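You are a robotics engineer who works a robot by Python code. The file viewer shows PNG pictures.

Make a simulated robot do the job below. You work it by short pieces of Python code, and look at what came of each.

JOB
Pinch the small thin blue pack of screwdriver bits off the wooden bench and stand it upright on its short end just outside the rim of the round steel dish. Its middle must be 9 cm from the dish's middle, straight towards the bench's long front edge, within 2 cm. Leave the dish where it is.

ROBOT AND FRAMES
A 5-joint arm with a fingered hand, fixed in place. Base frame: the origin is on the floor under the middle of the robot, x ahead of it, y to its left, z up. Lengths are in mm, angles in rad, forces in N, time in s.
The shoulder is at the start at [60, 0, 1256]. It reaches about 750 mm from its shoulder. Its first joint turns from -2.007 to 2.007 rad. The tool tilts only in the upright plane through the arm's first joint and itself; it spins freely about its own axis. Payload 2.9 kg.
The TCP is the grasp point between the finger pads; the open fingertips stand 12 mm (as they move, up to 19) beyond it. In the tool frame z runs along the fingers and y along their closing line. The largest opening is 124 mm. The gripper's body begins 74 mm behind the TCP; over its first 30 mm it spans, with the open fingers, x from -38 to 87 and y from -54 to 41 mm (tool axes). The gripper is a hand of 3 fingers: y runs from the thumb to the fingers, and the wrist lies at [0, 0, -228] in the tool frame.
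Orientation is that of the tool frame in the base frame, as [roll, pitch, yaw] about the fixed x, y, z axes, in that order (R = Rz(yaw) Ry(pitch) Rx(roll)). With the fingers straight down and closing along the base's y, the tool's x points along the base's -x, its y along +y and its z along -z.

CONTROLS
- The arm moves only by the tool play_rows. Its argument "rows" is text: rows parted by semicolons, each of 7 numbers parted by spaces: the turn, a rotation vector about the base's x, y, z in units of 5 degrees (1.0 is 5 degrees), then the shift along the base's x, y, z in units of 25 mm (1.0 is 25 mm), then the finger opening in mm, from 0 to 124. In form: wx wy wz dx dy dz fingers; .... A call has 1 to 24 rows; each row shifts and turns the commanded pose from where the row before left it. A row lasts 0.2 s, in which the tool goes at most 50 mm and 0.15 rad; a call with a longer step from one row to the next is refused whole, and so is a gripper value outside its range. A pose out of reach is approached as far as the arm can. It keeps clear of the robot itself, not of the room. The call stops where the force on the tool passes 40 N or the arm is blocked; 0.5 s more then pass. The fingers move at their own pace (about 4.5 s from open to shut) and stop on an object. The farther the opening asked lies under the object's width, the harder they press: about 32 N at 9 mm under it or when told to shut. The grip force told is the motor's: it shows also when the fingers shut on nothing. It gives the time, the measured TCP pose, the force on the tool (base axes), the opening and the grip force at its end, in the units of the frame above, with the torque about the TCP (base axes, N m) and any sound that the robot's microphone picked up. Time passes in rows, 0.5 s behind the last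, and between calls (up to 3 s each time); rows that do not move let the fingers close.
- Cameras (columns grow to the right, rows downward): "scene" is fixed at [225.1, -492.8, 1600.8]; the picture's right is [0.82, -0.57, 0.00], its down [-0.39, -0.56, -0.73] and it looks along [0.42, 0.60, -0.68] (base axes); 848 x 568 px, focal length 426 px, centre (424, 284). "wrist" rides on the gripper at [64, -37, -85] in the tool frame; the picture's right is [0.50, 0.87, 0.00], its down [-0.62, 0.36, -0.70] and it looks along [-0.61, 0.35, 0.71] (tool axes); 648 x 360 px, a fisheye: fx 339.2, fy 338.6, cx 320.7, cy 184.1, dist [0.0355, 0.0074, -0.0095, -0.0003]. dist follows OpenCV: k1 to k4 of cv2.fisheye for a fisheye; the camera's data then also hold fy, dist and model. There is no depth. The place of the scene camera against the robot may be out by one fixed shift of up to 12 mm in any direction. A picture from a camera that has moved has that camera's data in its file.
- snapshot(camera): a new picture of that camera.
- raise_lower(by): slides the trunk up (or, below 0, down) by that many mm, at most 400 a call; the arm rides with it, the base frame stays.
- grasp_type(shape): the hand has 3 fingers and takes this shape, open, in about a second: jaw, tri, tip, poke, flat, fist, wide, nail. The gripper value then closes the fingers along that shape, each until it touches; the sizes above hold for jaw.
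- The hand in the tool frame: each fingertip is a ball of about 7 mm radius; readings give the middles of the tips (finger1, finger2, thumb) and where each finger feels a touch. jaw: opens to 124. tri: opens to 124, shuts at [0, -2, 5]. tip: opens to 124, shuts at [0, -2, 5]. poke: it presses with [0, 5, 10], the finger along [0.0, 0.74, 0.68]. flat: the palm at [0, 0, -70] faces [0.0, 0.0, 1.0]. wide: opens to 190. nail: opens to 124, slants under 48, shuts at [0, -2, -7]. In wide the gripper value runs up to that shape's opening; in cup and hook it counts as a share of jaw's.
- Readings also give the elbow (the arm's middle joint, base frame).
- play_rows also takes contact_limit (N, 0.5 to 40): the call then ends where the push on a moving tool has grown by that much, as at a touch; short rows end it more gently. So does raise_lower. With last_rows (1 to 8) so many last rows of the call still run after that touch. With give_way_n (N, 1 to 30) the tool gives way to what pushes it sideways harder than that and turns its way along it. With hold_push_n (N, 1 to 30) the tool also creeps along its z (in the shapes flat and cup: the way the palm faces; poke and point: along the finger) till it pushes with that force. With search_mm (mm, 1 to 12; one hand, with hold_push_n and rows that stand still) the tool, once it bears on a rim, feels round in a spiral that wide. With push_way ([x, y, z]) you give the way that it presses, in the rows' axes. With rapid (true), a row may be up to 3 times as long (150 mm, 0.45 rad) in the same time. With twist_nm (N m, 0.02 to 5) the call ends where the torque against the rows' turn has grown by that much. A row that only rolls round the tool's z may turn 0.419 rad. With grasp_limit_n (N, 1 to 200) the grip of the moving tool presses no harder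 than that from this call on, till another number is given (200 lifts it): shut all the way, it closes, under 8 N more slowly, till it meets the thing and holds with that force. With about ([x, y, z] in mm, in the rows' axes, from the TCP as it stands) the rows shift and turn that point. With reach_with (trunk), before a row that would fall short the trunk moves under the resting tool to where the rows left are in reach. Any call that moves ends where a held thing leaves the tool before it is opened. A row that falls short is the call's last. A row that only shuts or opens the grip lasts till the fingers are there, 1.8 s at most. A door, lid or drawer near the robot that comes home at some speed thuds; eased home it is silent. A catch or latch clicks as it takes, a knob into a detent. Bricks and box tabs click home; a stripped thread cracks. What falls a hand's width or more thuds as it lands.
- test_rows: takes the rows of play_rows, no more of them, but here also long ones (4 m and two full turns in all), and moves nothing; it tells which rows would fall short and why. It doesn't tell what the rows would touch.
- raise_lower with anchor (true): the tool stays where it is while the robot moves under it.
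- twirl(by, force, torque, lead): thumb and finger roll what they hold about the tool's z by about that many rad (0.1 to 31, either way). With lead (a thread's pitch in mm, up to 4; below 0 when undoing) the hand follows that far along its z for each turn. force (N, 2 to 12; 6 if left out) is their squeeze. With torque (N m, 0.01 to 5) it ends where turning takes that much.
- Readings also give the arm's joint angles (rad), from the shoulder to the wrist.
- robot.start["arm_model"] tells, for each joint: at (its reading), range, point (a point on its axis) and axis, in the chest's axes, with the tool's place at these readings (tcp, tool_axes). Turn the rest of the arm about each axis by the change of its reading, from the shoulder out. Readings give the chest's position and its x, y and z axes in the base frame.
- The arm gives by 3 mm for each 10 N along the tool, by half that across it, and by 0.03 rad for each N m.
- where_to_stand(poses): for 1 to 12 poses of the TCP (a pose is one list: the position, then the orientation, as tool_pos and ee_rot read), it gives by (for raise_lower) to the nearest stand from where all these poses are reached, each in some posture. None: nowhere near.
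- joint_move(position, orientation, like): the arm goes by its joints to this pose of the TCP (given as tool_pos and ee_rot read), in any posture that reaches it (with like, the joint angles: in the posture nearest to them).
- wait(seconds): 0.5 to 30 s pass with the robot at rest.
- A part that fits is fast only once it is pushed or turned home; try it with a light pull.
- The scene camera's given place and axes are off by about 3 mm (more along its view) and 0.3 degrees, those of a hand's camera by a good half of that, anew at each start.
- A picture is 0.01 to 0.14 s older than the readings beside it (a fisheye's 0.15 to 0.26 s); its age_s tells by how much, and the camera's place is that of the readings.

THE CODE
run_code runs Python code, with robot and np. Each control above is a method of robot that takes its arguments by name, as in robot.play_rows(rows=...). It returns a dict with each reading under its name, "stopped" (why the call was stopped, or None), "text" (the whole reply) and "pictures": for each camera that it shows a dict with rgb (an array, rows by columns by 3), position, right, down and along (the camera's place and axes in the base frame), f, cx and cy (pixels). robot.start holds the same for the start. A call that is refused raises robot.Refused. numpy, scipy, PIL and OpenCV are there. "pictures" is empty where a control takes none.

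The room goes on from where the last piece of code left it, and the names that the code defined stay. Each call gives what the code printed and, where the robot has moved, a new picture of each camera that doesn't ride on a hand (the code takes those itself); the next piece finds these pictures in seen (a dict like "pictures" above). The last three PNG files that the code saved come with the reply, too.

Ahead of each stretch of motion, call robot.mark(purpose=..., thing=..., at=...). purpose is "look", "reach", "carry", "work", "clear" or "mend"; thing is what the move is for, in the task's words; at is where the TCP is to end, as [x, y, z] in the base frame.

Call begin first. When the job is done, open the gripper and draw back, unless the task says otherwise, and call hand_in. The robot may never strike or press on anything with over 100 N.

Request:
begin()

```text
The code runs in /workdir/runs/start0.
clock: 0.0
tool_pos: [363.8, 10.6, 1124.5]
ee_rot: [-3.139, -0.001, 3.138]
wrist_force: [0.3, 0.7, 0.1]
ft_torque: [-0.02, 0.04, 0.03]
width: 123.7
grip_force: 0.0
shape: jaw
fingertips: [[59.4, 33.3, 5.0], [-58.9, 34.8, 4.7], [0.2, -68.8, 5.6]]
joint angles: [-0.031, 0.389, 0.0, 2.114, 0.0, 0.639, -1.538]
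elbow: [204.3, 6.7, 1512.6]
trunk travel left (down, up): [-797.0, 193.0]
chest position: [0.9, 1.9, 1255.1]
chest axes: [[1.0, -0.0004, -0.0004], [0.0004, 1.0, -0.0011], [0.0004, 0.0011, 1.0]]
at 0 s; pictures: scene
```

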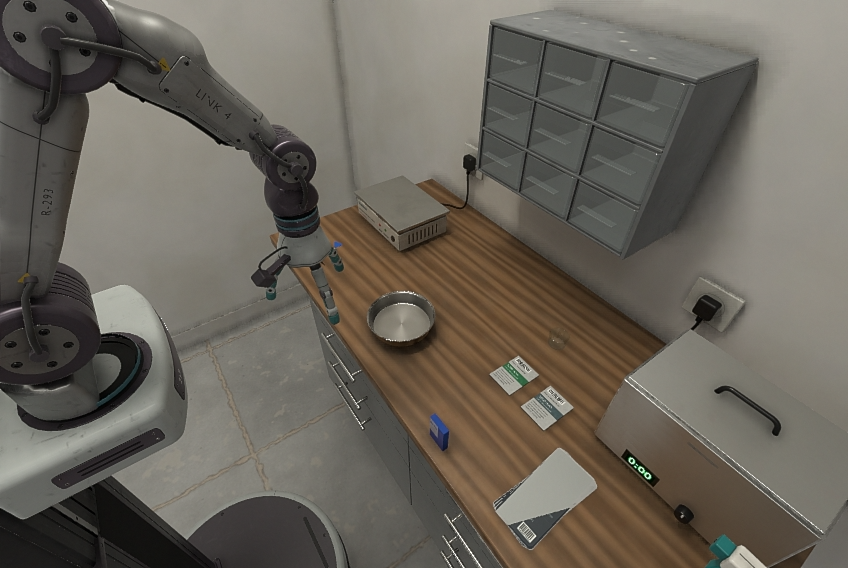

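```python
from PIL import Image
import cv2
s=robot.start
print({k:v for k,v in s.items() if k not in('pictures','text')})
for k,p in s['pictures'].items():
    print(k,{a:b for a,b in p.items() if a!='rgb'})
sc=s['pictures']['scene']
im=Image.fromarray(np.array(sc['rgb']).astype(np.uint8))
im.crop((340,260,560,480)).resize((1100,1100),Image.LANCZOS).save('a.png')
w=robot.snapshot(camera='wrist')
wp=w['pictures']['wrist']
print({a:b for a,b in wp.items() if a!='rgb'})
Image.fromarray(np.array(wp['rgb']).astype(np.uint8)).resize((1296,720),Image.LANCZOS).save('w.png')
```

```text
{'stopped': None, 'clock': 0.0, 'tool_pos': [363.8, 10.6, 1124.5], 'ee_rot': [-3.139, -0.001, 3.138], 'wrist_force': [0.3, 0.7, 0.1], 'ft_torque': [-0.02, 0.04, 0.03], 'width': 123.7, 'grip_force': 0.0, 'shape': 'jaw', 'fingertips': [[59.4, 33.3, 5.0], [-58.9, 34.8, 4.7], [0.2, -68.8, 5.6]], 'joint angles': [-0.031, 0.389, 0.0, 2.114, 0.0, 0.639, -1.538], 'elbow': [204.3, 6.7, 1512.6], 'trunk travel left (down, up)': [-797.0, 193.0], 'chest position': [0.9, 1.9, 1255.1], 'chest axes': [[1.0, -0.0004, -0.0004], [0.0004, 1.0, -0.0011], [0.0004, 0.0011, 1.0]], 'arm_model': {'at': [-0.03194, 0.38956, 0.0, 2.11307, 0.0, 0.63897, -1.53833], 'range': [[-1.95477, 1.95477], [-0.31416, 2.70526], [0.0, 0.0], [0.03491, 2.56563], [0.0, 0.0], [-2.00713, 2.00713], [-3.00197, 3.00197]], 'point': [[59.6, -1.3, -99.9], [59.5, -1.4, 0.1], [93.0, -0.5, 81.7], [201.4, 2.8, 259.4], [271.0, 5.1, 221.0], [362.8, 8.1, 97.6], [362.8, 8.2, 27.6]], 'axis': [[0.0004, 0.0011, -1.0], [-0.0319, 0.9995, 0.0011], [0.0, 0.0, 0.0], [-0.0319, 0.9995, 0.0011], [0.0, 0.0, 0.0], [-0.0319, 0.9995, 0.0011], [0.0004, 0.0011, -1.0]], 'slides': [False, False, False, False, False, False, False], 'tcp': [362.9, 8.4, -130.6], 'tool_axes': [[-1.0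, 0.0005, -0.0004], [0.0005, 1.0, 0.0011], [0.0004, 0.0011, -1.0]]}}
scene {'position': array([ 225.1, -492.8, 1600.8]), 'right': array([ 0.8192, -0.5736,  0.    ]), 'down': array([-0.3899, -0.5568, -0.7335]), 'along': array([ 0.4207,  0.6008, -0.6797]), 'f': 425.7, 'cx': 424.0, 'cy': 284.0, 'age_s': 0.018}
wrist {'position': array([ 298.5,  -24.8, 1210.4]), 'right': array([-0.4985,  0.8669, -0.001 ]), 'down': array([0.6187, 0.3565, 0.7002]), 'along': array([ 0.6073,  0.3484, -0.714 ]), 'f': 339.2, 'cx': 320.7, 'cy': 184.1, 'fy': 338.6, 'dist': array([ 0.0355,  0.0074, -0.0095, -0.0003]), 'model': 'fisheye', 'age_s': 0.202}
{'position': array([ 298.5,  -24.8, 1210.4]), 'right': array([-0.4985,  0.8669, -0.001 ]), 'down': array([0.6187, 0.3565, 0.7002]), 'along': array([ 0.6073,  0.3484, -0.714 ]), 'f': 339.2, 'cx': 320.7, 'cy': 184.1, 'fy': 338.6, 'dist': array([ 0.0355,  0.0074, -0.0095, -0.0003]), 'model': 'fisheye', 'age_s': 0.202}
at 0 s; pictures: a.png, w.png
```

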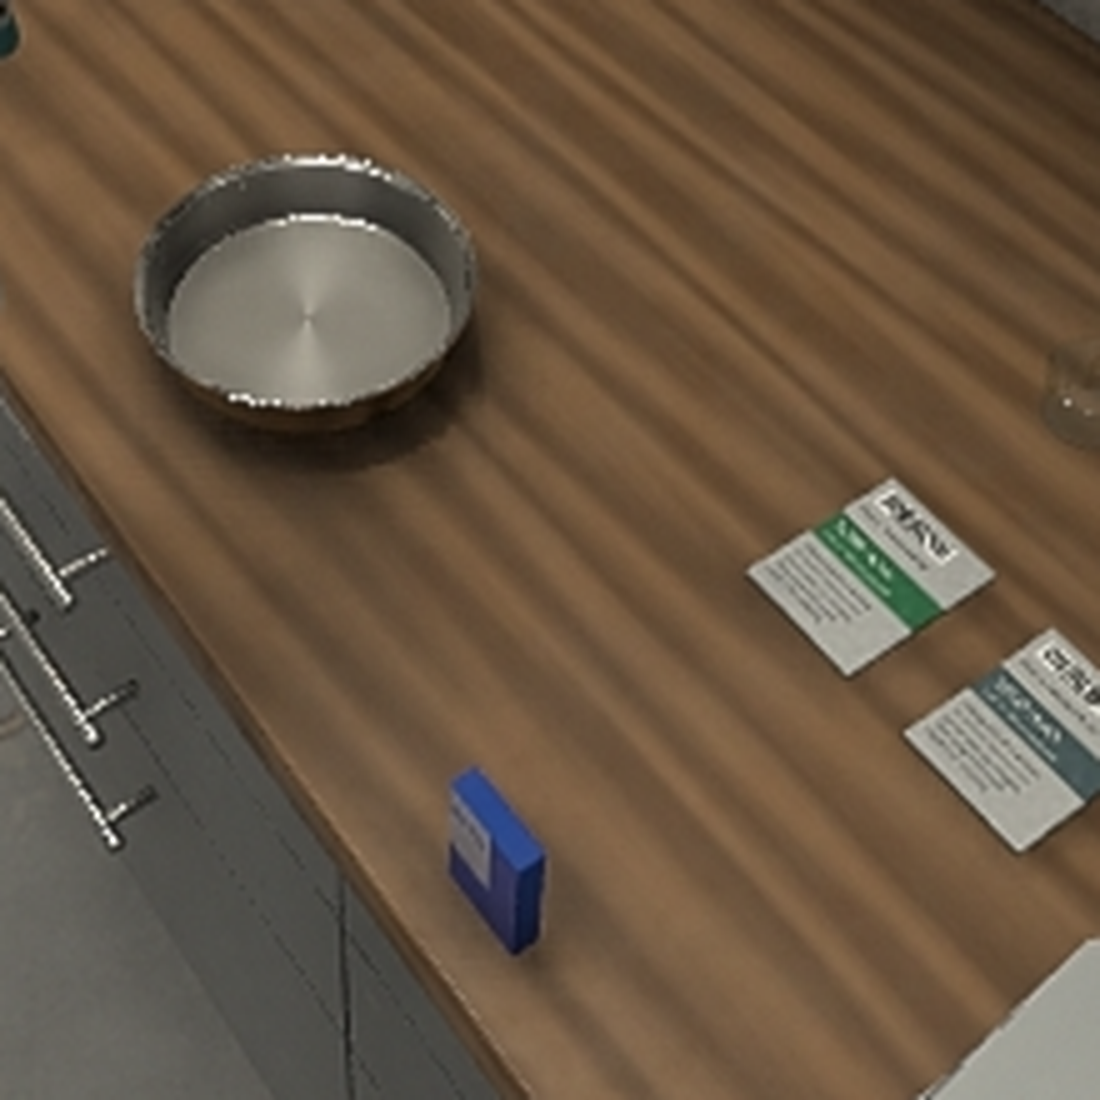

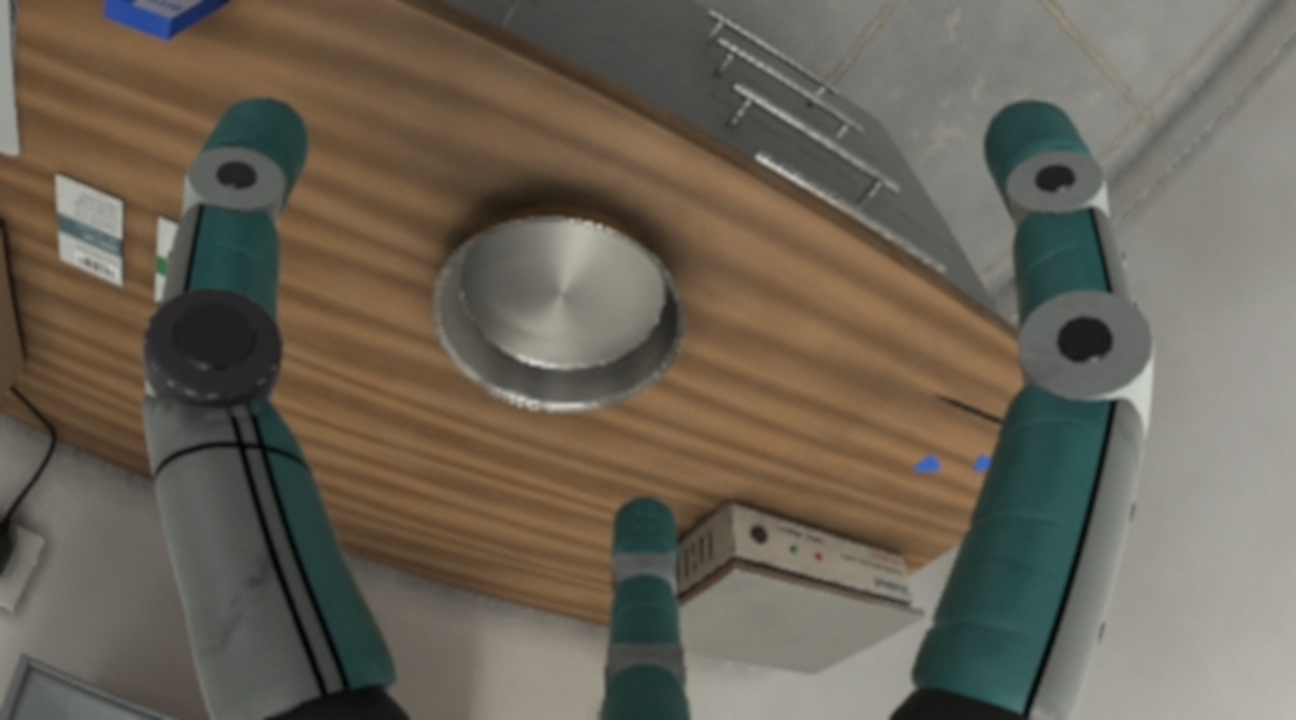

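```python
def ray(p,u,v):
    if p.get('model')=='fisheye':
        K=np.array([[p['f'],0,p['cx']],[0,p['fy'],p['cy']],[0,0,1]])
        x,y=cv2.fisheye.undistortPoints(np.array([[[u,v]]],float),K,np.array(p['dist'],float).reshape(4,1))[0,0]
    else:
        x=(u-p['cx'])/p['f'];y=(v-p['cy'])/p['f']
    d=np.array(p['along'])+x*np.array(p['right'])+y*np.array(p['down'])
    return np.array(p['position'],float),d/np.linalg.norm(d)
def proj(p,P):
    q=np.array(P,float)-p['position'];c=np.array([q@p['right'],q@p['down'],q@p['along']])
    if p.get('model')=='fisheye':
        r=np.hypot(c[0],c[1]);th=np.arctan2(r,c[2]);k=p['dist']
        td=th*(1+k[0]*th**2+k[1]*th**4+k[2]*th**6+k[3]*th**8)
        return np.array([p['cx']+p['f']*td*c[0]/r,p['cy']+p['fy']*td*c[1]/r])
    return np.array([p['cx']+p['f']*c[0]/c[2],p['cy']+p['f']*c[1]/c[2]])
def tri(rs):
    A=np.zeros((3,3));b=np.zeros(3)
    for o,d in rs:
        M=np.eye(3)-np.outer(d,d);A+=M;b+=M@o
    P=np.linalg.solve(A,b)
    return P,[round(np.linalg.norm(np.cross(P-o,d)),1) for o,d in rs]
def onz(p,u,v,z):
    o,d=ray(p,u,v);return o+d*(z-o[2])/d[2]
def crop(p,box,k,name):
    Image.fromarray(np.array(p['rgb']).astype(np.uint8)).crop(box).resize(((box[2]-box[0])*k,(box[3]-box[1])*k),Image.BICUBIC).save(name)
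w0=wp
S=lambda x,y:(340+x/5,260+y/5)
print('dish',tri([ray(sc,*S(308,318)),ray(w0,280,148)]))
for n,a,b in [('s1',(905,733),(123,200)),('s2',(1019,853),(56,173)),('s3',(1052,628),(123,286)),('g',(747,572),(159,217)),('g2',(848,677),(159,217))]:
    print(n,tri([ray(sc,*S(*a)),ray(w0,b[0]/2,b[1]/2)]))
crop(sc,(415,405,465,460),20,'a.png')
crop(w0,(20,0,140,60),10,'w.png')
crop(sc,(260,160,480,340),5,'b.png')
```

```text
dish (array([550.98416156,  61.7892634 , 882.18606349]), [np.float64(2.2), np.float64(2.2)])
s1 (array([ 628.38704885, -240.02243649,  869.685686  ]), [np.float64(2.8), np.float64(2.8)])
s2 (array([ 627.86373415, -299.70976196,  870.44664778]), [np.float64(2.0), np.float64(2.0)])
s3 (array([ 711.04060819, -239.52081183,  869.56473833]), [np.float64(2.2), np.float64(2.2)])
g (array([ 588.41515256, -179.94888581,  924.49708897]), [np.float64(11.2), np.float64(11.2)])
g2 (array([ 628.11628916, -209.16380472,  870.4999365 ]), [np.float64(1.9), np.float64(1.9)])
at 0 s; pictures: a.png, w.png, b.png
```

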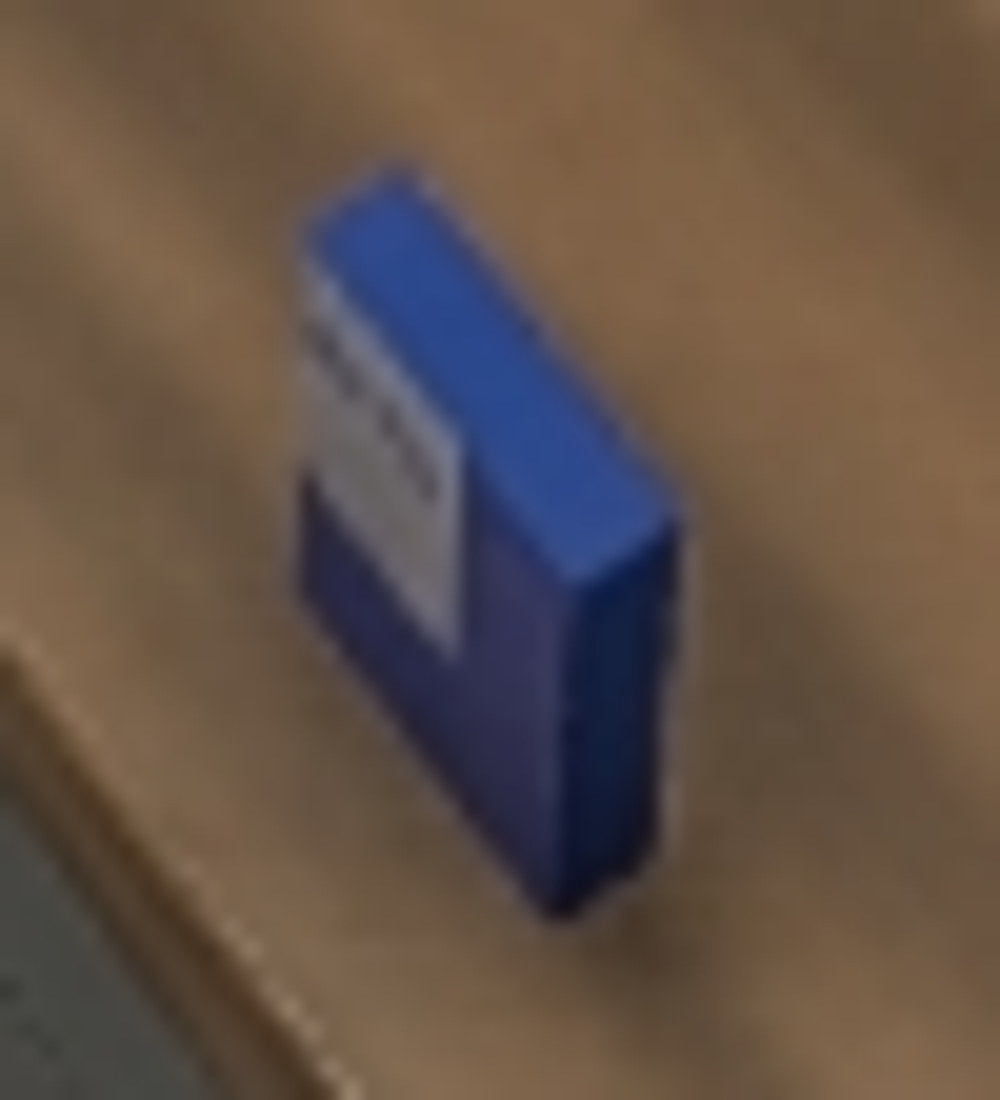

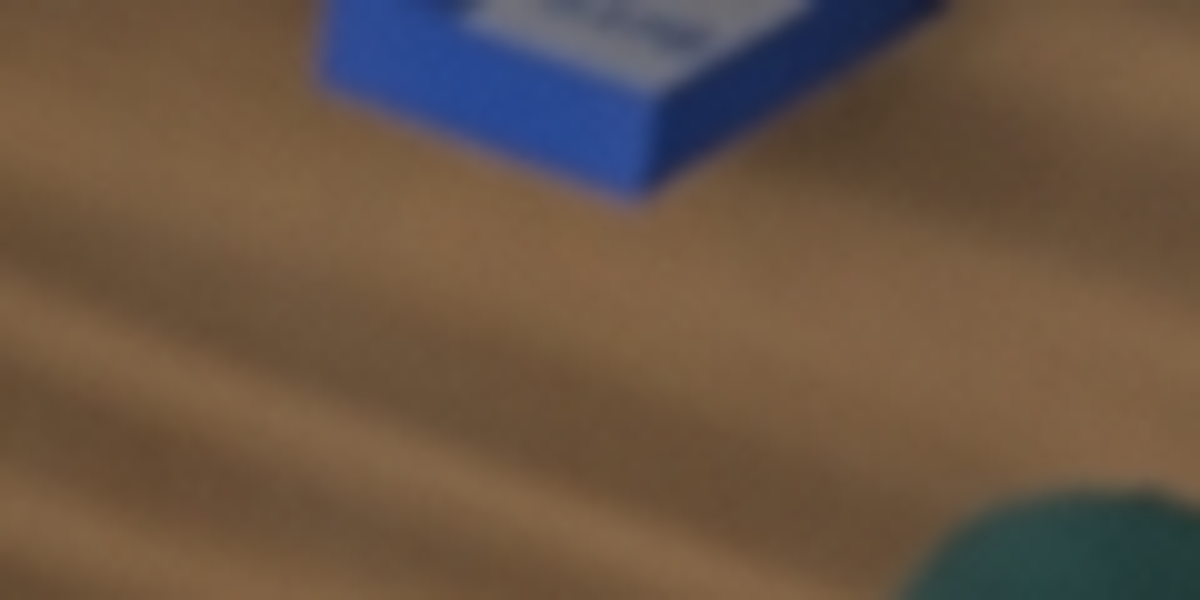

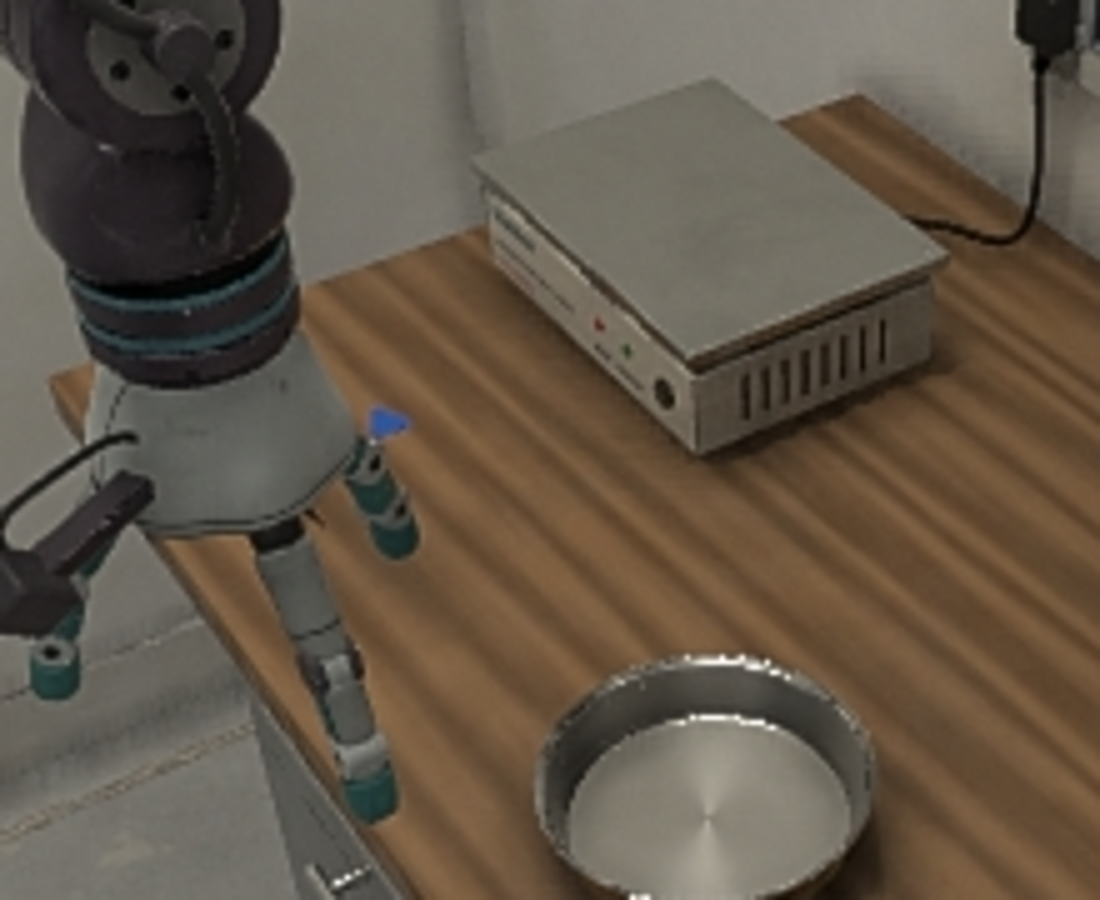

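```python
T=lambda x,y:(415+x/20,405+y/20)
W=lambda x,y:(20+x/10,y/10)
for n,a,b in [('A',(305,232),(658,97)),('B',(402,168),(638,205)),('C',(682,515),(315,80))]:
    print(n,tri([ray(sc,*T(*a)),ray(w0,*W(*b))]))
for z in (865,870,880):
    print('z',z)
    for n,a in [("A'",(298,595)),("D'",(556,925)),("C'",(660,855))]:
        P=onz(sc,*T(*a),z);print(n,P.round(1))
    for n,a,b in [('A',(305,232),(298,595)),('D',(578,585),(556,925)),('C',(682,515),(660,855))]:
        P=onz(sc,*T(*b),z);print(n,tri([ray(sc,*T(*a)),(P,np.array([0,0,1.]))]))
    for a in [(0,362),(130,565),(345,850),(525,1095)]: print('edge',onz(sc,*S(*a),z).round(1))
    print('corner',onz(sc,260+50/5,160+378/5,z), onz(sc,260+858/5,160+94/5,z))
    for a in [(410,0),(700,140),(1000,318)]: print('wedge',onz(w0,a[0]/2,a[1]/2,z).round(1))
from scipy.spatial.transform import Rotation as Rot
R=Rot.from_euler('xyz',s['ee_rot']).as_matrix()
for t in s['fingertips']:
    P=np.array(s['tool_pos'])+R@t
    print(P,(proj(sc,P)-[260,160])*5,proj(w0,P)*2)
```

```text
A (array([ 453.21041039, -183.83602623,  929.57850184]), [np.float64(1.9), np.float64(1.9)])
B (array([ 464.00685555, -183.77819071,  929.9889738 ]), [np.float64(1.5), np.float64(1.5)])
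C (array([ 463.77539284, -223.7526292 ,  930.2358148 ]), [np.float64(1.8), np.float64(1.8)])
z 865
A' [ 455.4 -182.9  865. ]
D' [ 456.  -221.6  865. ]
C' [ 467.5 -221.8  865. ]
A (array([ 455.35578274, -182.89930195,  929.00690477]), [np.float64(0.0), np.float64(0.0)])
D (array([ 455.97711597, -221.62448341,  926.5148217 ]), [np.float64(0.0), np.float64(0.0)])
C (array([ 467.35168828, -221.62157003,  926.10198076]), [np.float64(0.2), np.float64(0.2)])
edge [432.1 134.6 865. ]
edge [426.1   4.1 865. ]
edge [ 429. -153.  865.]
edge [ 429.8 -262.8  865. ]
corner [433.2377177  582.70750007 865.        ] [1009.97307866  582.1192027   865.        ]
wedge [424.  -88.1 865. ]
wedge [423.2  83.8 865. ]
wedge [419.  342.7 865. ]
z 870
A' [ 453.8 -185.   870. ]
D' [ 454.4 -223.5  870. ]
C' [ 465.9 -223.6  870. ]
A (array([ 453.79111991, -185.00517785,  933.57195706]), [np.float64(0.0), np.float64(0.0)])
D (array([ 454.40823098, -223.46720912,  931.0968085 ]), [np.float64(0.0), np.float64(0.0)])
C (array([ 465.70550937, -223.46431554,  930.68677296]), [np.float64(0.2), np.float64(0.2)])
edge [430.7 130.3 870. ]
edge [4.247e+02 7.000e-01 8.700e+02]
edge [ 427.7 -155.3  870. ]
edge [ 428.4 -264.4  870. ]
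corner [431.8233543  575.39907726 870.        ] [1004.63961116  574.81477756  870.        ]
wedge [422.2 -87.2 870. ]
wedge [421.4  82.2 870. ]
wedge [417.2 337.3 870. ]
z 880
A' [ 450.7 -189.2  880. ]
D' [ 451.3 -227.1  880. ]
C' [ 462.6 -227.3  880. ]
A (array([ 450.66179424, -189.21692966,  942.70206164]), [np.float64(0.0), np.float64(0.0)])
D (array([ 451.27046098, -227.15266056,  940.26078211]), [np.float64(0.0), np.float64(0.0)])
C (array([ 462.41315155, -227.14980657,  939.85635734]), [np.float64(0.2), np.float64(0.2)])
edge [427.9 121.8 880. ]
edge [422.   -6.1 880. ]
edge [ 424.9 -159.9  880. ]
edge [ 425.6 -267.5  880. ]
corner [428.99462751 560.78223165 880.        ] [993.97267614 560.2059273  880.        ]
wedge [418.6 -85.4 880. ]
wedge [417.8  79.1 880. ]
wedge [413.7 326.7 880. ]
[ 304.51491489   44.10013134 1119.47308407] [ 63.15035303 692.10962511] [1007.12585211  140.86770936]
[ 422.81978014   45.17588355 1119.65089396] [394.5200114  551.18230282] [636.45041878 523.32046862]
[ 363.34735445  -58.21310551 1119.0785959 ] [372.28219246 809.13015176] [253.77180758 142.27214711]
at 0 s; pictures: none, as the robot has not moved
```

```python
crop(sc,(360,285,445,355),12,'a.png')
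crop(w0,(205,90,355,220),8,'w.png')
```

```text
at 0 s; pictures: a.png, w.png
```

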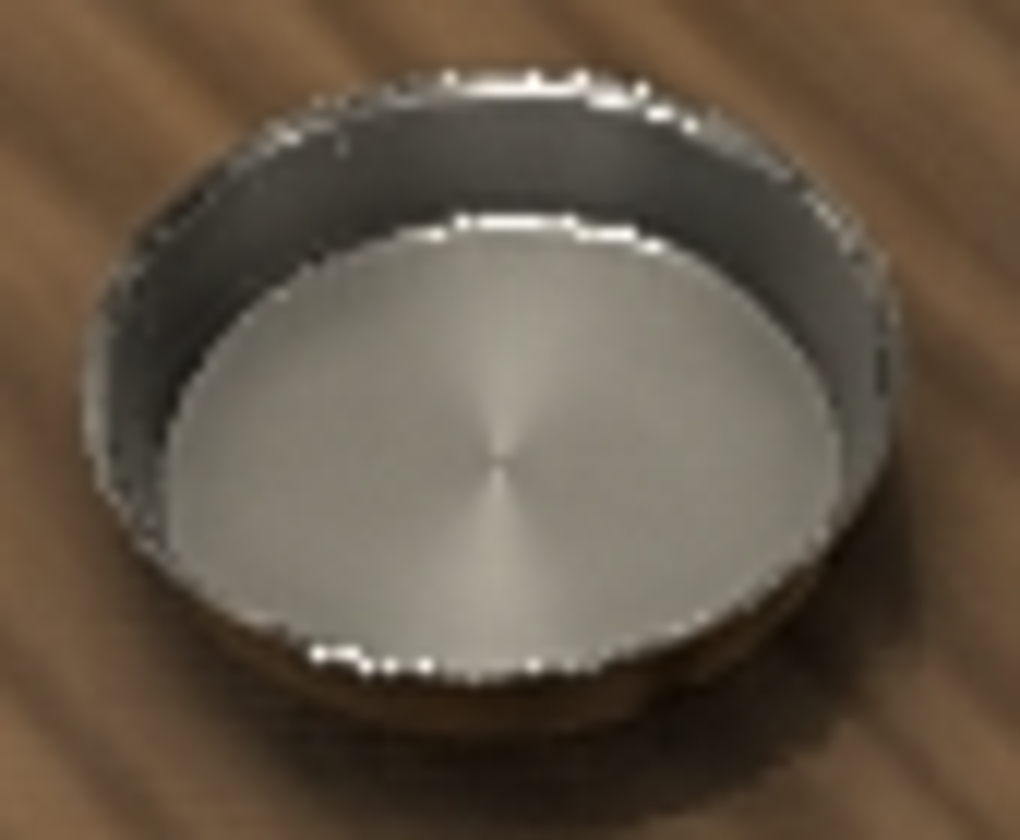

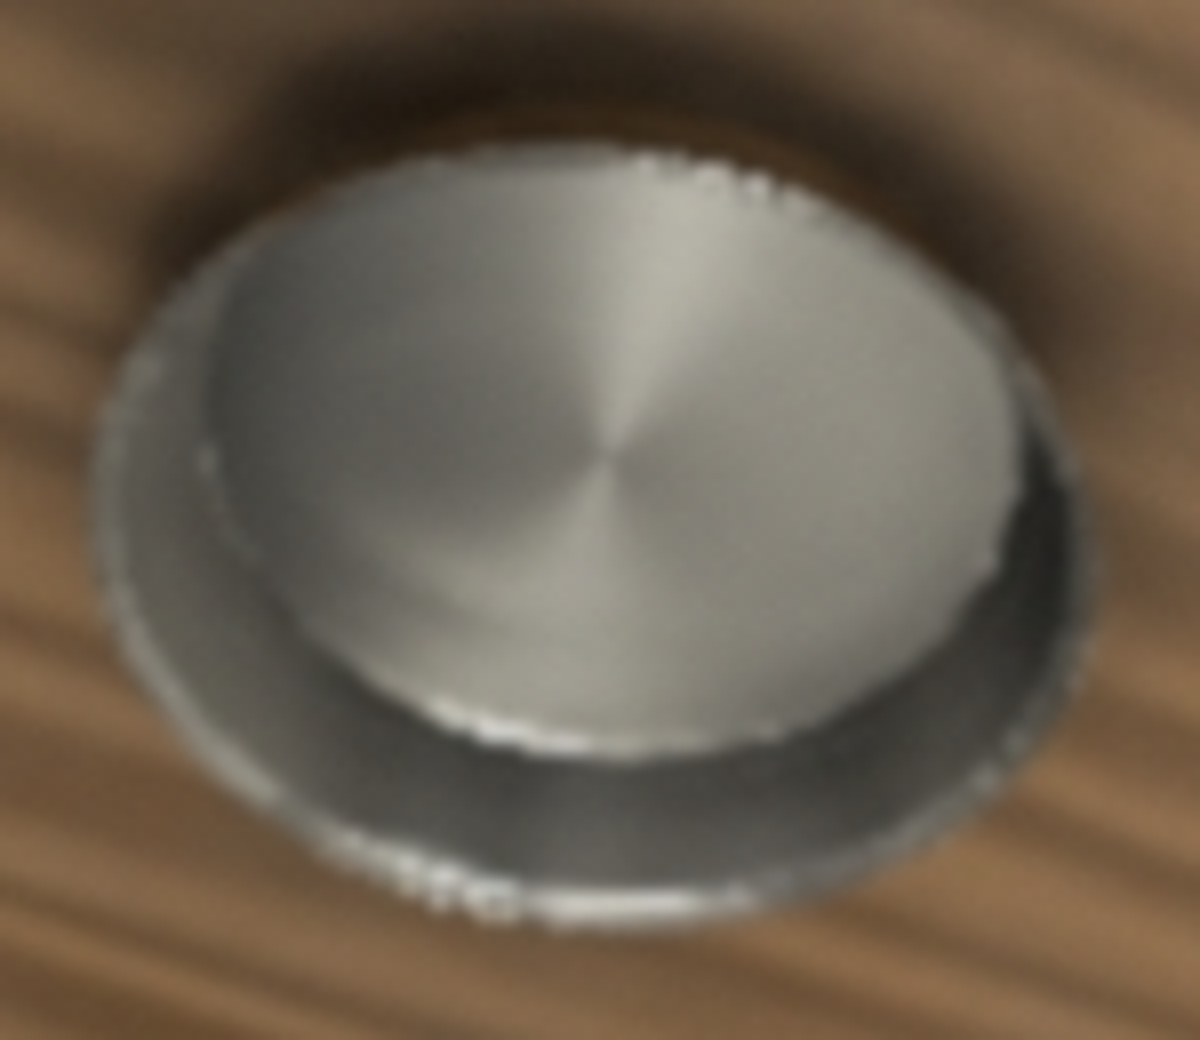

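```python
from scipy.optimize import least_squares
rs=[(82,400),(110,300),(200,185),(320,105),(520,68),(700,110),(830,200),(905,350),(880,480),(780,590),(640,660),(480,685),(320,660),(180,585),(105,490)]
rw=[(88,500),(125,360),(230,250),(380,170),(560,140),(760,175),(920,260),(1040,380),(1102,560),(1060,720),(920,855),(760,915),(620,930),(440,905),(260,815),(130,670)]
rs=[(360+x/12,285+y/12) for x,y in rs];rw=[(205+x/8,90+y/8) for x,y in rw]
def f(q):
    return [np.linalg.norm(onz(p,*uv,q[2])[:2]-q[:2])-q[3] for p,l in((sc,rs),(w0,rw)) for uv in l]
r=least_squares(f,[550,60,900,70]);print(r.x,np.round(r.fun,1))
for p,l in((sc,rs),(w0,rw)):
  for z in (900,905,910,915):
    r=least_squares(lambda q:[np.linalg.norm(onz(p,*uv,z)[:2]-q[:2])-q[2] for uv in l],[550,60,70]);print(z,r.x.round(1))
print(tri([ray(sc,360+499/12,285+463/12),ray(w0,205+607/8,90+458/8)]))
Rg=np.array([[0,1,0],[1,0,0],[0,0,-1.]])
e=Rot.from_matrix(Rg).as_euler('xyz').tolist();print(e)
print(robot.where_to_stand(poses=[[462,-204,915]+e,[462,-204,990]+e,[462,62,915]+e])['text'])
print(robot.test_rows(rows=f"0 0 -18 {98/25} {-214/25} {-150/25} 50; 0 0 0 0 0 {-60/25} 50; 0 0 0 0 {266/25} 0 50")['text'])
```

```text
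[552.21320626  63.42169971 908.30724067  76.05531827] [-0.9 -1.8 -0.7  3.1  4.9  2.7  1.   0.6  0.1 -1.2 -1.6 -1.8 -2.2 -2.1
 -1.6  0.1  1.2  1.1  2.4  3.3  2.6  1.3  0.7 -0.2 -1.3 -2.1 -2.5 -2.
 -1.1 -1.2 -0.8]
900 [558.4  71.6  77.1]
905 [556.   67.6  76.5]
910 [553.6  63.6  76. ]
915 [551.2  59.5  75.4]
900 [557.2  64.6  78.1]
905 [553.1  63.1  76.8]
910 [548.9  61.7  75.6]
915 [544.7  60.2  74.3]
(array([551.44270093,  63.01173911, 880.17018037]), [np.float64(2.6), np.float64(2.6)])
[3.141592653589793, 0.0, 1.5707963267948966]
by: -100.0
every row is in reach
fingertips at the last pose, as now bent (base frame): [[495.0, 121.0, 910.0], [495.0, 3.0, 910.0], [392.0, 62.0, 910.0]]
at 0 s; pictures: scene
```

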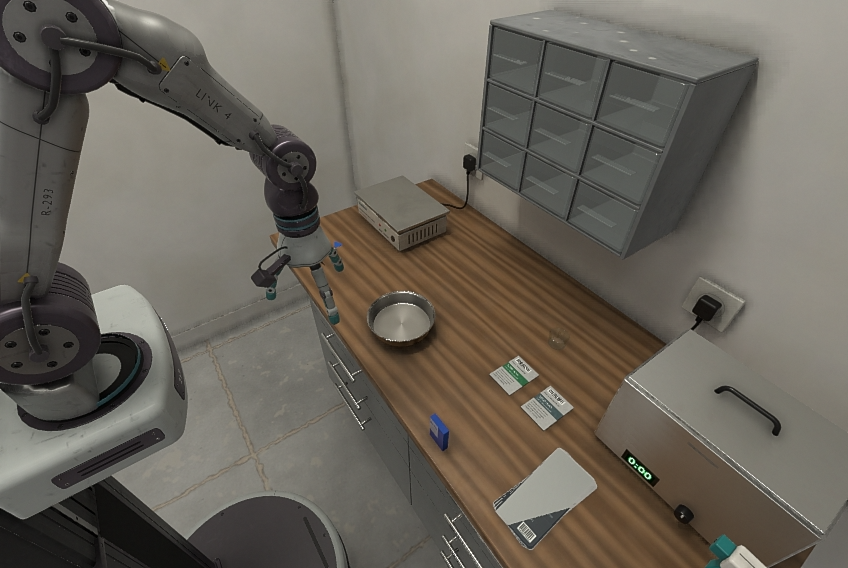

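```python
def show(r):
    print(r['text'])
def rows_path(pts,rotvec,g):
    # pts: (n+1,3) positions; rotvec: (n,3) rad; g: (n,)
    d=np.diff(np.array(pts),axis=0)/25
    return '; '.join(' '.join(f'{x:.4f}' for x in [*(np.degrees(rv)/5),*dd])+f' {gg:.1f}' for rv,dd,gg in zip(rotvec,d,g))
def sm(n):
    t=np.linspace(0,1,n+1);return t*t*(3-2*t)
hover=np.array([462.5,-204,968.])
robot.mark(purpose='reach',thing='blue pack of screwdriver bits',at=[462.5,-204,924])
r=robot.grasp_type(shape='tip');show(r)
p0=np.array(r['tool_pos']);n=18;u=sm(n)
dyaw=((np.pi/2-r['ee_rot'][2])+np.pi)%(2*np.pi)-np.pi
pts=p0+np.outer(u,hover-p0)
rv=np.outer(np.diff(u),[0,0,dyaw])
g=np.maximum(124-np.arange(1,n+1)*5.5,46)
r=robot.play_rows(rows=rows_path(pts,rv,g));show(r)
w1=robot.snapshot(camera='wrist')['pictures']['wrist']
crop(w1,(0,0,648,360),2,'w.png')
```

```text
clock: 0.9
tool_pos: [363.1, 10.9, 1124.4]
ee_rot: [-3.139, -0.001, 3.14]
wrist_force: [0.5, -0.8, 0.2]
ft_torque: [0.01, 0.0, -0.02]
width: 123.7
grip_force: 0.0
shape: tip
fingertips: [[59.4, 33.3, 5.0], [-58.9, 34.8, 4.7], [0.2, -68.8, 5.6]]
joint angles: [-0.033, 0.391, 0.0, 2.114, 0.0, 0.639, -1.536]
elbow: [199.1, 5.7, 1510.1]
trunk travel left (down, up): [-797.0, 193.0]
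chest position: [0.9, 1.8, 1255.1]
chest axes: [[1.0, 0.0, -0.0004], [0.0, 1.0, -0.0011], [0.0004, 0.0011, 1.0]]
clock: 5.6
tool_pos: [463.1, -205.5, 968.3]
ee_rot: [-3.14, 0.0, 1.575]
wrist_force: [-0.2, -0.2, -0.7]
ft_torque: [-0.03, 0.03, 0.01]
width: 44.3
grip_force: 0.0
shape: tip
fingertips: [[25.1, 15.5, 5.0], [-25.1, 15.4, 4.1], [-0.2, -29.7, 4.7]]
joint angles: [0.473, 1.141, 0.0, 1.302, 0.0, 0.7, -0.478]
elbow: [308.7, -129.9, 1346.6]
joints allow a turn about the tool's z of: [3.491, -2.443]
trunk travel left (down, up): [-797.0, 193.0]
chest position: [1.8, -0.2, 1255.4]
chest axes: [[1.0, 0.0, -0.001], [0.0, 1.0, -0.0002], [0.001, 0.0002, 1.0]]
at 6 s; pictures: scene, w.png
```

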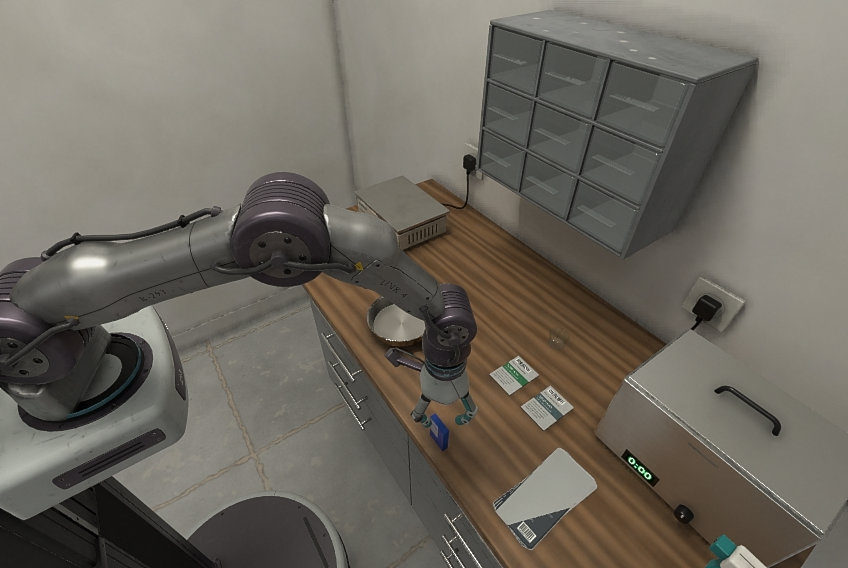

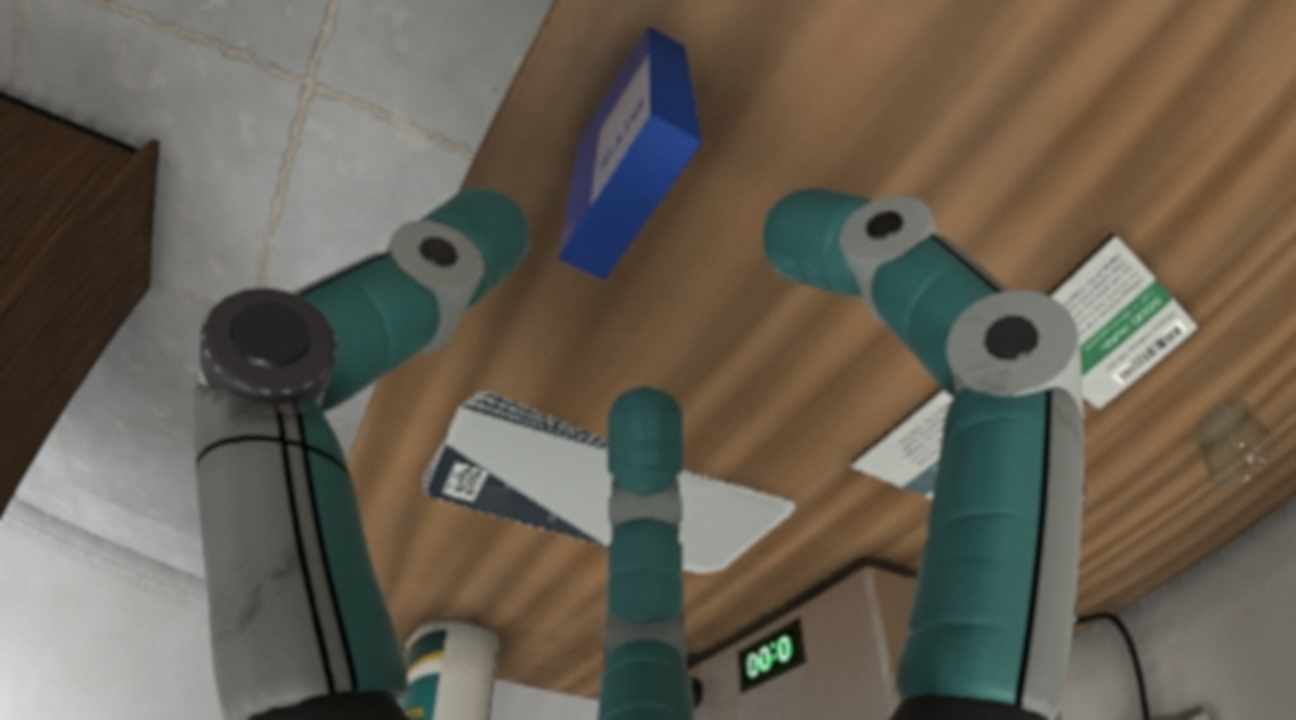

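```python
crop(w1,(260,0,380,150),8,'w.png')
r1=r
R=Rot.from_euler('xyz',r['ee_rot']).as_matrix()
for t in r['fingertips']:
    P=np.array(r['tool_pos'])+R@t
    print(P.round(1),proj(w1,P)*2)
print({a:b for a,b in w1.items() if a!='rgb'})
for n,a,b,c in [('A',(305,232),(658,97),(652,114)),('B',(402,168),(638,205),(701,142)),('C',(682,515),(315,80),(605,279))]:
    print(n,tri([ray(sc,*T(*a)),ray(w0,*W(*b)),ray(w1,c[0]/2,c[1]/2)]),tri([ray(w0,*W(*b)),ray(w1,c[0]/2,c[1]/2)]))
for n,c in [('A',(652,114)),('B',(701,142)),('C',(605,279)),('D',(559,258))]: print(n,onz(w1,c[0]/2,c[1]/2,930))
for n,c in [("A'",(649,27)),("B'",(684,45))]: print(n,onz(w1,c[0]/2,c[1]/2,870))
crop(seen['scene'],(395,370,495,465),10,'a.png')
```

```text
[ 478.5 -180.3  963.3] [807.65904983 240.88763718]
[ 478.6 -230.5  964.2] [650.26327167 422.29129834]
[ 433.4 -205.8  963.6] [486.89838158 238.00632627]
{'position': array([ 425.2, -141.9, 1054.1]), 'right': array([ 0.8642,  0.5031, -0.0026]), 'down': array([ 0.3608, -0.6163,  0.7001]), 'along': array([ 0.3507, -0.6059, -0.7141]), 'f': 339.2, 'cx': 320.7, 'cy': 184.1, 'fy': 338.6, 'dist': array([ 0.0355,  0.0074, -0.0095, -0.0003]), 'model': 'fisheye', 'age_s': 0.211}
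A (array([ 452.88993755, -184.70403669,  930.73221928]), [np.float64(1.9), np.float64(2.3), np.float64(1.6)]) (array([ 455.68166762, -189.40854691,  920.64434867]), [np.float64(0.6), np.float64(0.6)])
B (array([ 463.79663645, -184.68569859,  931.18035207]), [np.float64(1.4), np.float64(2.1), np.float64(1.7)]) (array([ 468.51627651, -190.43850174,  918.91899714]), [np.float64(0.5), np.float64(0.5)])
C (array([ 463.58482459, -224.27328805,  931.44682978]), [np.float64(1.6), np.float64(2.3), np.float64(1.3)]) (array([ 467.40959719, -231.58566741,  920.8835114 ]), [np.float64(1.1), np.float64(1.1)])
A [ 453.24635159 -186.61407233  930.        ]
B [ 464.68853765 -186.85476888  930.        ]
C [ 464.61695762 -226.71985609  930.        ]
D [ 452.887499   -226.65106394  930.        ]
A' [ 452.81791643 -186.19475636  870.        ]
B' [ 463.6163789  -185.78749602  870.        ]
at 6 s; pictures: w.png, a.png
```

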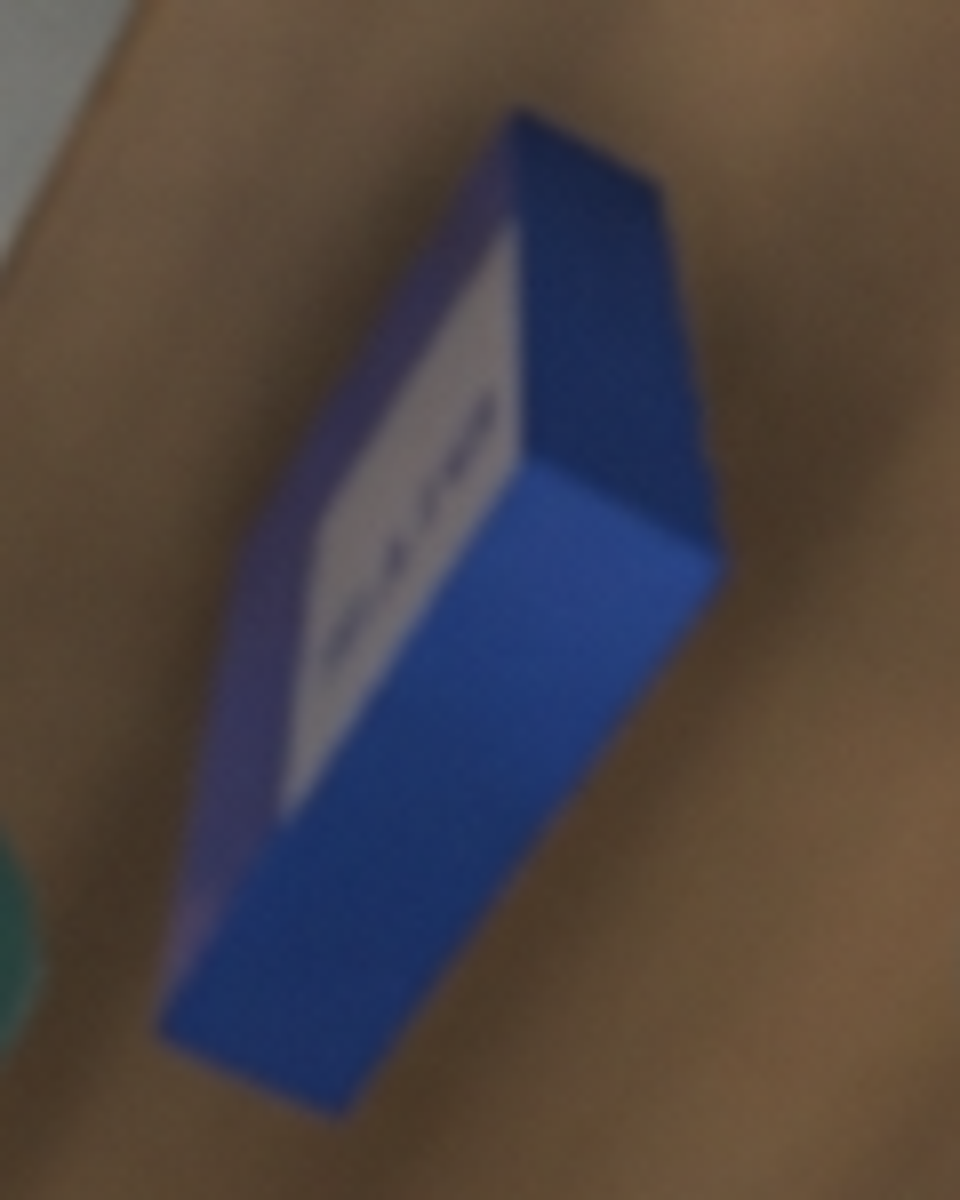

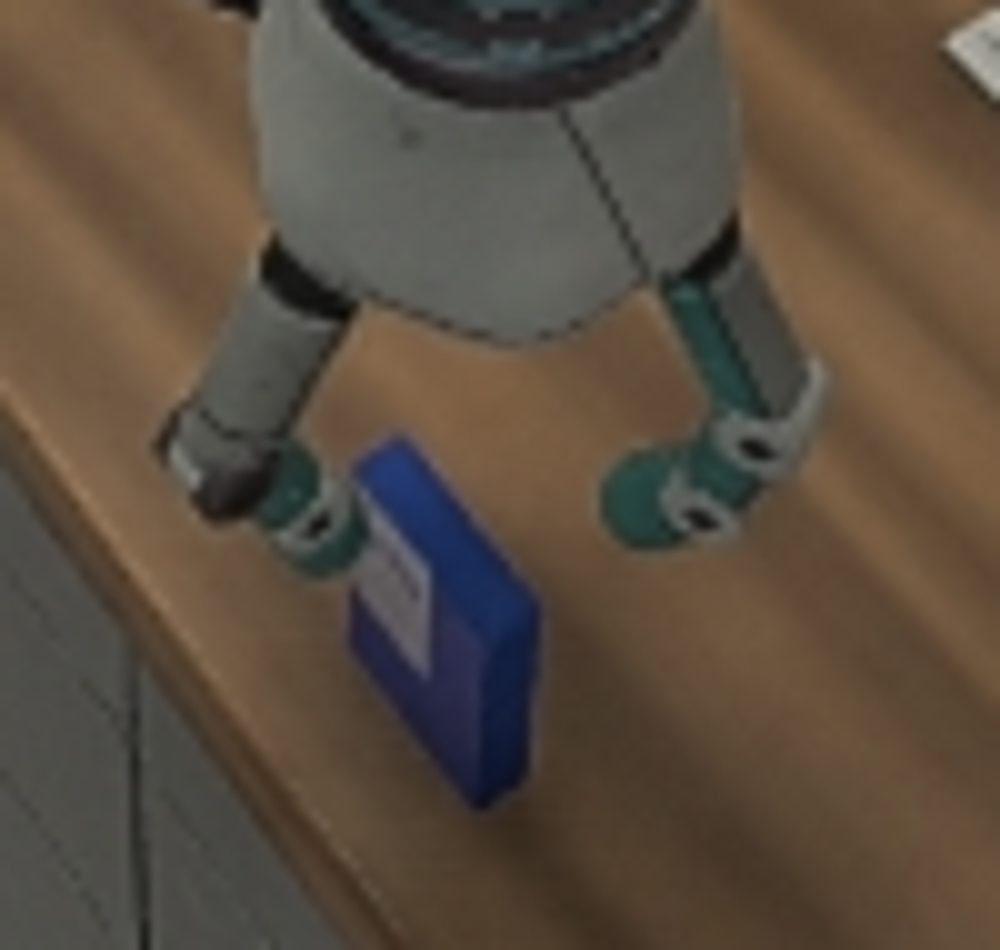

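```python
sc1=seen['scene']
def adj(p,dp,dr):
    q=dict(p);M=Rot.from_rotvec(dr).as_matrix()
    q['position']=p['position']+dp
    for k in('right','down','along'):q[k]=M@p[k]
    return q
V=lambda x,y:(260+x/8,y/8)
H=lambda x,y:(x/2,y/2)
Bc=lambda x,y:(260+x/5,160+y/5)
Cc=lambda x,y:(395+x/10,370+y/10)
R0=Rot.from_euler('xyz',s['ee_rot']).as_matrix();R1=Rot.from_euler('xyz',r1['ee_rot']).as_matrix()
def unpack(x):
    return dict(sp=x[0:3],sr=x[3:6],wp=x[6:9],wr=x[9:12],t0=x[12:15],t1=x[15:18],box=x[18:25],pts=x[25:37].reshape(6,2),dish=x[37:42],r0=x[42:45],r1=x[45:48])
def corner(b,sx,sy,top):
    c,s_=np.cos(b[3]),np.sin(b[3]);x=sx*b[4]/2;y=sy*b[5]/2
    return np.array([b[0]+c*x-s_*y,b[1]+s_*x+c*y,b[2]+top*b[6]])
def cams(q):
    return adj(sc,q['sp'],q['sr']),adj(w0,R0@q['wp'],R0@q['wr']+q['r0']),adj(w1,R1@q['wp'],R1@q['wr']+q['r1'])
def res(x):
    q=unpack(x);cs,c0,c1=cams(q);b=q['box'];o=[]
    def ob(c,P,uv,sg):o.extend((proj(c,P)-uv)/sg)
    A,B,C,D=(-1,1),(1,1),(1,-1),(-1,-1)
    for k,t,uv in[(A,1,(305,232)),(B,1,(402,168)),(C,1,(682,515)),(D,1,(578,585)),(A,0,(298,595)),(D,0,(556,925)),(C,0,(660,855))]:ob(cs,corner(b,*k,t),T(*uv),.5)
    for k,uv in[(A,(658,97)),(B,(638,205)),(C,(315,80))]:ob(c0,corner(b,*k,1),W(*uv),.7)
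    for k,t,uv in[(A,1,(530,455)),(B,1,(730,567)),(C,1,(340,1123)),(D,1,(155,1035)),(A,0,(517,102)),(B,0,(660,185))]:ob(c1,corner(b,*k,t),V(*uv),.6)
    P=[np.array([*p,b[2]+1]) for p in q['pts']]
    for i,a,b0,b1 in[(0,(905,733),(123,200),None),(1,(1019,853),(56,173),(851,466)),(2,(1052,628),(123,286),None),(3,(848,677),(159,217),None),(4,(747,572),None,(1116,235)),(5,(893,478),None,(1196,328))]:
        ob(cs,P[i],S(*a),.6)
        if b0:ob(c0,P[i],H(*b0),.8)
        if b1:ob(c1,P[i],H(*b1),.8)
    for t,a,w_ in zip(s['fingertips'],[(54,676),(394,536),(372,797)],[(1030,145),(645,527),(262,143)]):
        F=np.array(s['tool_pos'])+q['t0']+R0@t;ob(cs,F,Bc(*a),.8);ob(c0,F,H(*w_),2.5)
    for t,a,w_ in zip(r1['fingertips'],[None,(645,497),(322,530)],[(808,235),(646,424),(484,233)]):
        F=np.array(r1['tool_pos'])+q['t1']+R1@t;ob(c1,F,H(*w_),2.5)
        if a:ob(cs,F,Cc(*a),.8)
    d=q['dish'];ob(cs,d[:3],(360+499/12,285+463/12),.6);ob(c0,d[:3],(205+607/8,90+458/8),.8)
    o.extend([(np.linalg.norm(onz(p,*uv,d[3])[:2]-d[:2])-d[4])/2 for p,l in((cs,rs),(c0,rw)) for uv in l])
    o.extend(q['sp']/7);o.extend(q['sr']/.005);o.extend(q['wp']/1.7);o.extend(q['wr']/.003);o.extend(q['t0']/1);o.extend(q['t1']/1);o.extend(q['r0']/.002);o.extend(q['r1']/.002)
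    return np.array(o)
x0=np.r_[np.zeros(18),458,-205,870,0,11,40,60,628,-240,628,-300,711,-240,628,-209,628,-150,711,-150,552,63,880,908,76,np.zeros(6)]
F=least_squares(res,x0,x_scale='jac');Q=unpack(F.x);sd=unpack(np.sqrt(np.diag(np.linalg.inv(F.jac.T@F.jac))))
np.set_printoptions(suppress=True,precision=3)
for k in Q:print(k,Q[k].ravel(),'+-',sd[k].ravel())
print(F.fun.round(1))
```

```text
sp [ 0.267  5.13  -6.395] +- [2.503 2.502 2.954]
sr [-0.003  0.001 -0.001] +- [0.003 0.003 0.003]
wp [-0.579 -1.518  0.576] +- [0.588 0.612 0.842]
wr [ 0.003 -0.001 -0.001] +- [0.002 0.002 0.002]
t0 [-0.67   0.168  0.865] +- [0.628 0.627 0.804]
t1 [-1.993 -0.03  -0.536] +- [0.662 0.656 0.829]
box [ 456.211 -205.157  872.776   -0.001   11.254   39.164   60.592] +- [0.679 0.658 1.575 0.006 0.218 0.377 0.832]
pts [ 623.8   -240.788  623.859 -299.801  705.2   -240.252  624.028 -210.374
  624.26  -150.722  705.841 -151.431] +- [1.739 1.301 1.692 1.347 2.145 1.436 1.737 1.252 1.764 0.983 2.287 1.176]
dish [548.689  58.284 881.961 911.236  74.958] +- [1.704 1.332 2.666 2.237 0.553]
r0 [-0.002 -0.001 -0.001] +- [0.002 0.002 0.002]
r1 [ 0.001 -0.001  0.001] +- [0.002 0.002 0.002]
[-0.5  0.1  0.4 -0.3  0.2 -0.1 -0.2  0.2 -0.5 -1.3 -0.3  0.2 -0.4  0.1
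 -1.2 -0.3 -0.9 -0.3 -0.2  0.4 -0.5 -0.3 -0.2 -0.6 -0.3 -0.6  0.2  0.5
  0.4  0.6  0.9  0.4 -0.2  0.6  0.2  0.5  0.5  0.2  0.7 -0.3  0.  -0.1
  0.1  0.   0.2 -0.1  0.4 -0.   0.4 -0.3  0.  -0.3 -0.1 -0.   0.5  0.4
  0.1 -0.4  0.8  0.7 -0.9  0.3 -0.4  0.2  0.3  0.2 -0.4  0.   0.3 -0.
 -0.1  0.7  0.6 -0.6 -0.1 -0.5  0.3  0.4  0.8 -0.4  0.2  0.8 -0.1  0.6
 -0.1 -0.9 -1.   0.4  1.  -0.  -0.6 -0.2  0.1 -0.1  0.   0.1 -0.  -0.1
 -0.1 -0.2 -0.  -0.3  0.1  0.6  0.5  0.1  0.   0.  -0.1 -0.1 -0.1  0.2
  0.6  0.2 -0.   0.   0.7 -0.9 -0.7  0.2 -0.2 -0.3 -0.9  0.3  0.9 -0.2
 -0.3 -0.7  0.2  0.9 -2.  -0.  -0.5 -1.  -0.6 -0.3  0.5 -0.4  0.5]
at 6 s; pictures: none, as the robot has not moved
```

```python
robot.mark(purpose='reach',thing='blue pack of screwdriver bits',at=[462,-205,927])
n=7;u=sm(n);pts=np.outer(u,[-0.4,0.2,-41.])
rows=rows_path(pts,np.zeros((n,3)),[46,46,46,46,42,38,34])+'; 0 0 0 0 0 0 0'*4
r=robot.play_rows(rows=rows,grasp_limit_n=7);show(r)
w2=robot.snapshot(camera='wrist')['pictures']['wrist'];r2=r
crop(w2,(0,0,648,360),2,'w.png')
crop(robot.snapshot(camera='scene')['pictures']['scene'],(395,370,495,465),10,'a.png')
```

```text
clock: 10.0
tool_pos: [462.0, -205.3, 926.3]
ee_rot: [-3.14, 0.0, 1.575]
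wrist_force: [-0.3, -0.2, -0.4]
mean force: [-0.13, 0.1, -0.08]
ft_torque: [-0.01, 0.02, 0.0]
width: 14.0
grip_force: 7.2
shape: tip
fingertips: [[6.7, 4.6, 3.9], [-7.4, 4.3, 3.0], [0.1, -17.6, 4.8]]
touch: [[6.6, -1.2, 4.7], [-6.0, -0.9, 5.7], [-0.5, -12.5, 4.6]]
joint angles: [0.473, 1.25, 0.0, 1.251, 0.0, 0.641, -0.478]
elbow: [315.2, -135.0, 1316.2]
joints allow a turn about the tool's z of: [3.491, -2.443]
trunk travel left (down, up): [-797.0, 193.0]
chest position: [1.9, -0.2, 1255.4]
chest axes: [[1.0, 0.0, -0.001], [0.0, 1.0, -0.0001], [0.001, 0.0001, 1.0]]
at 10 s; pictures: scene, w.png, a.png
```

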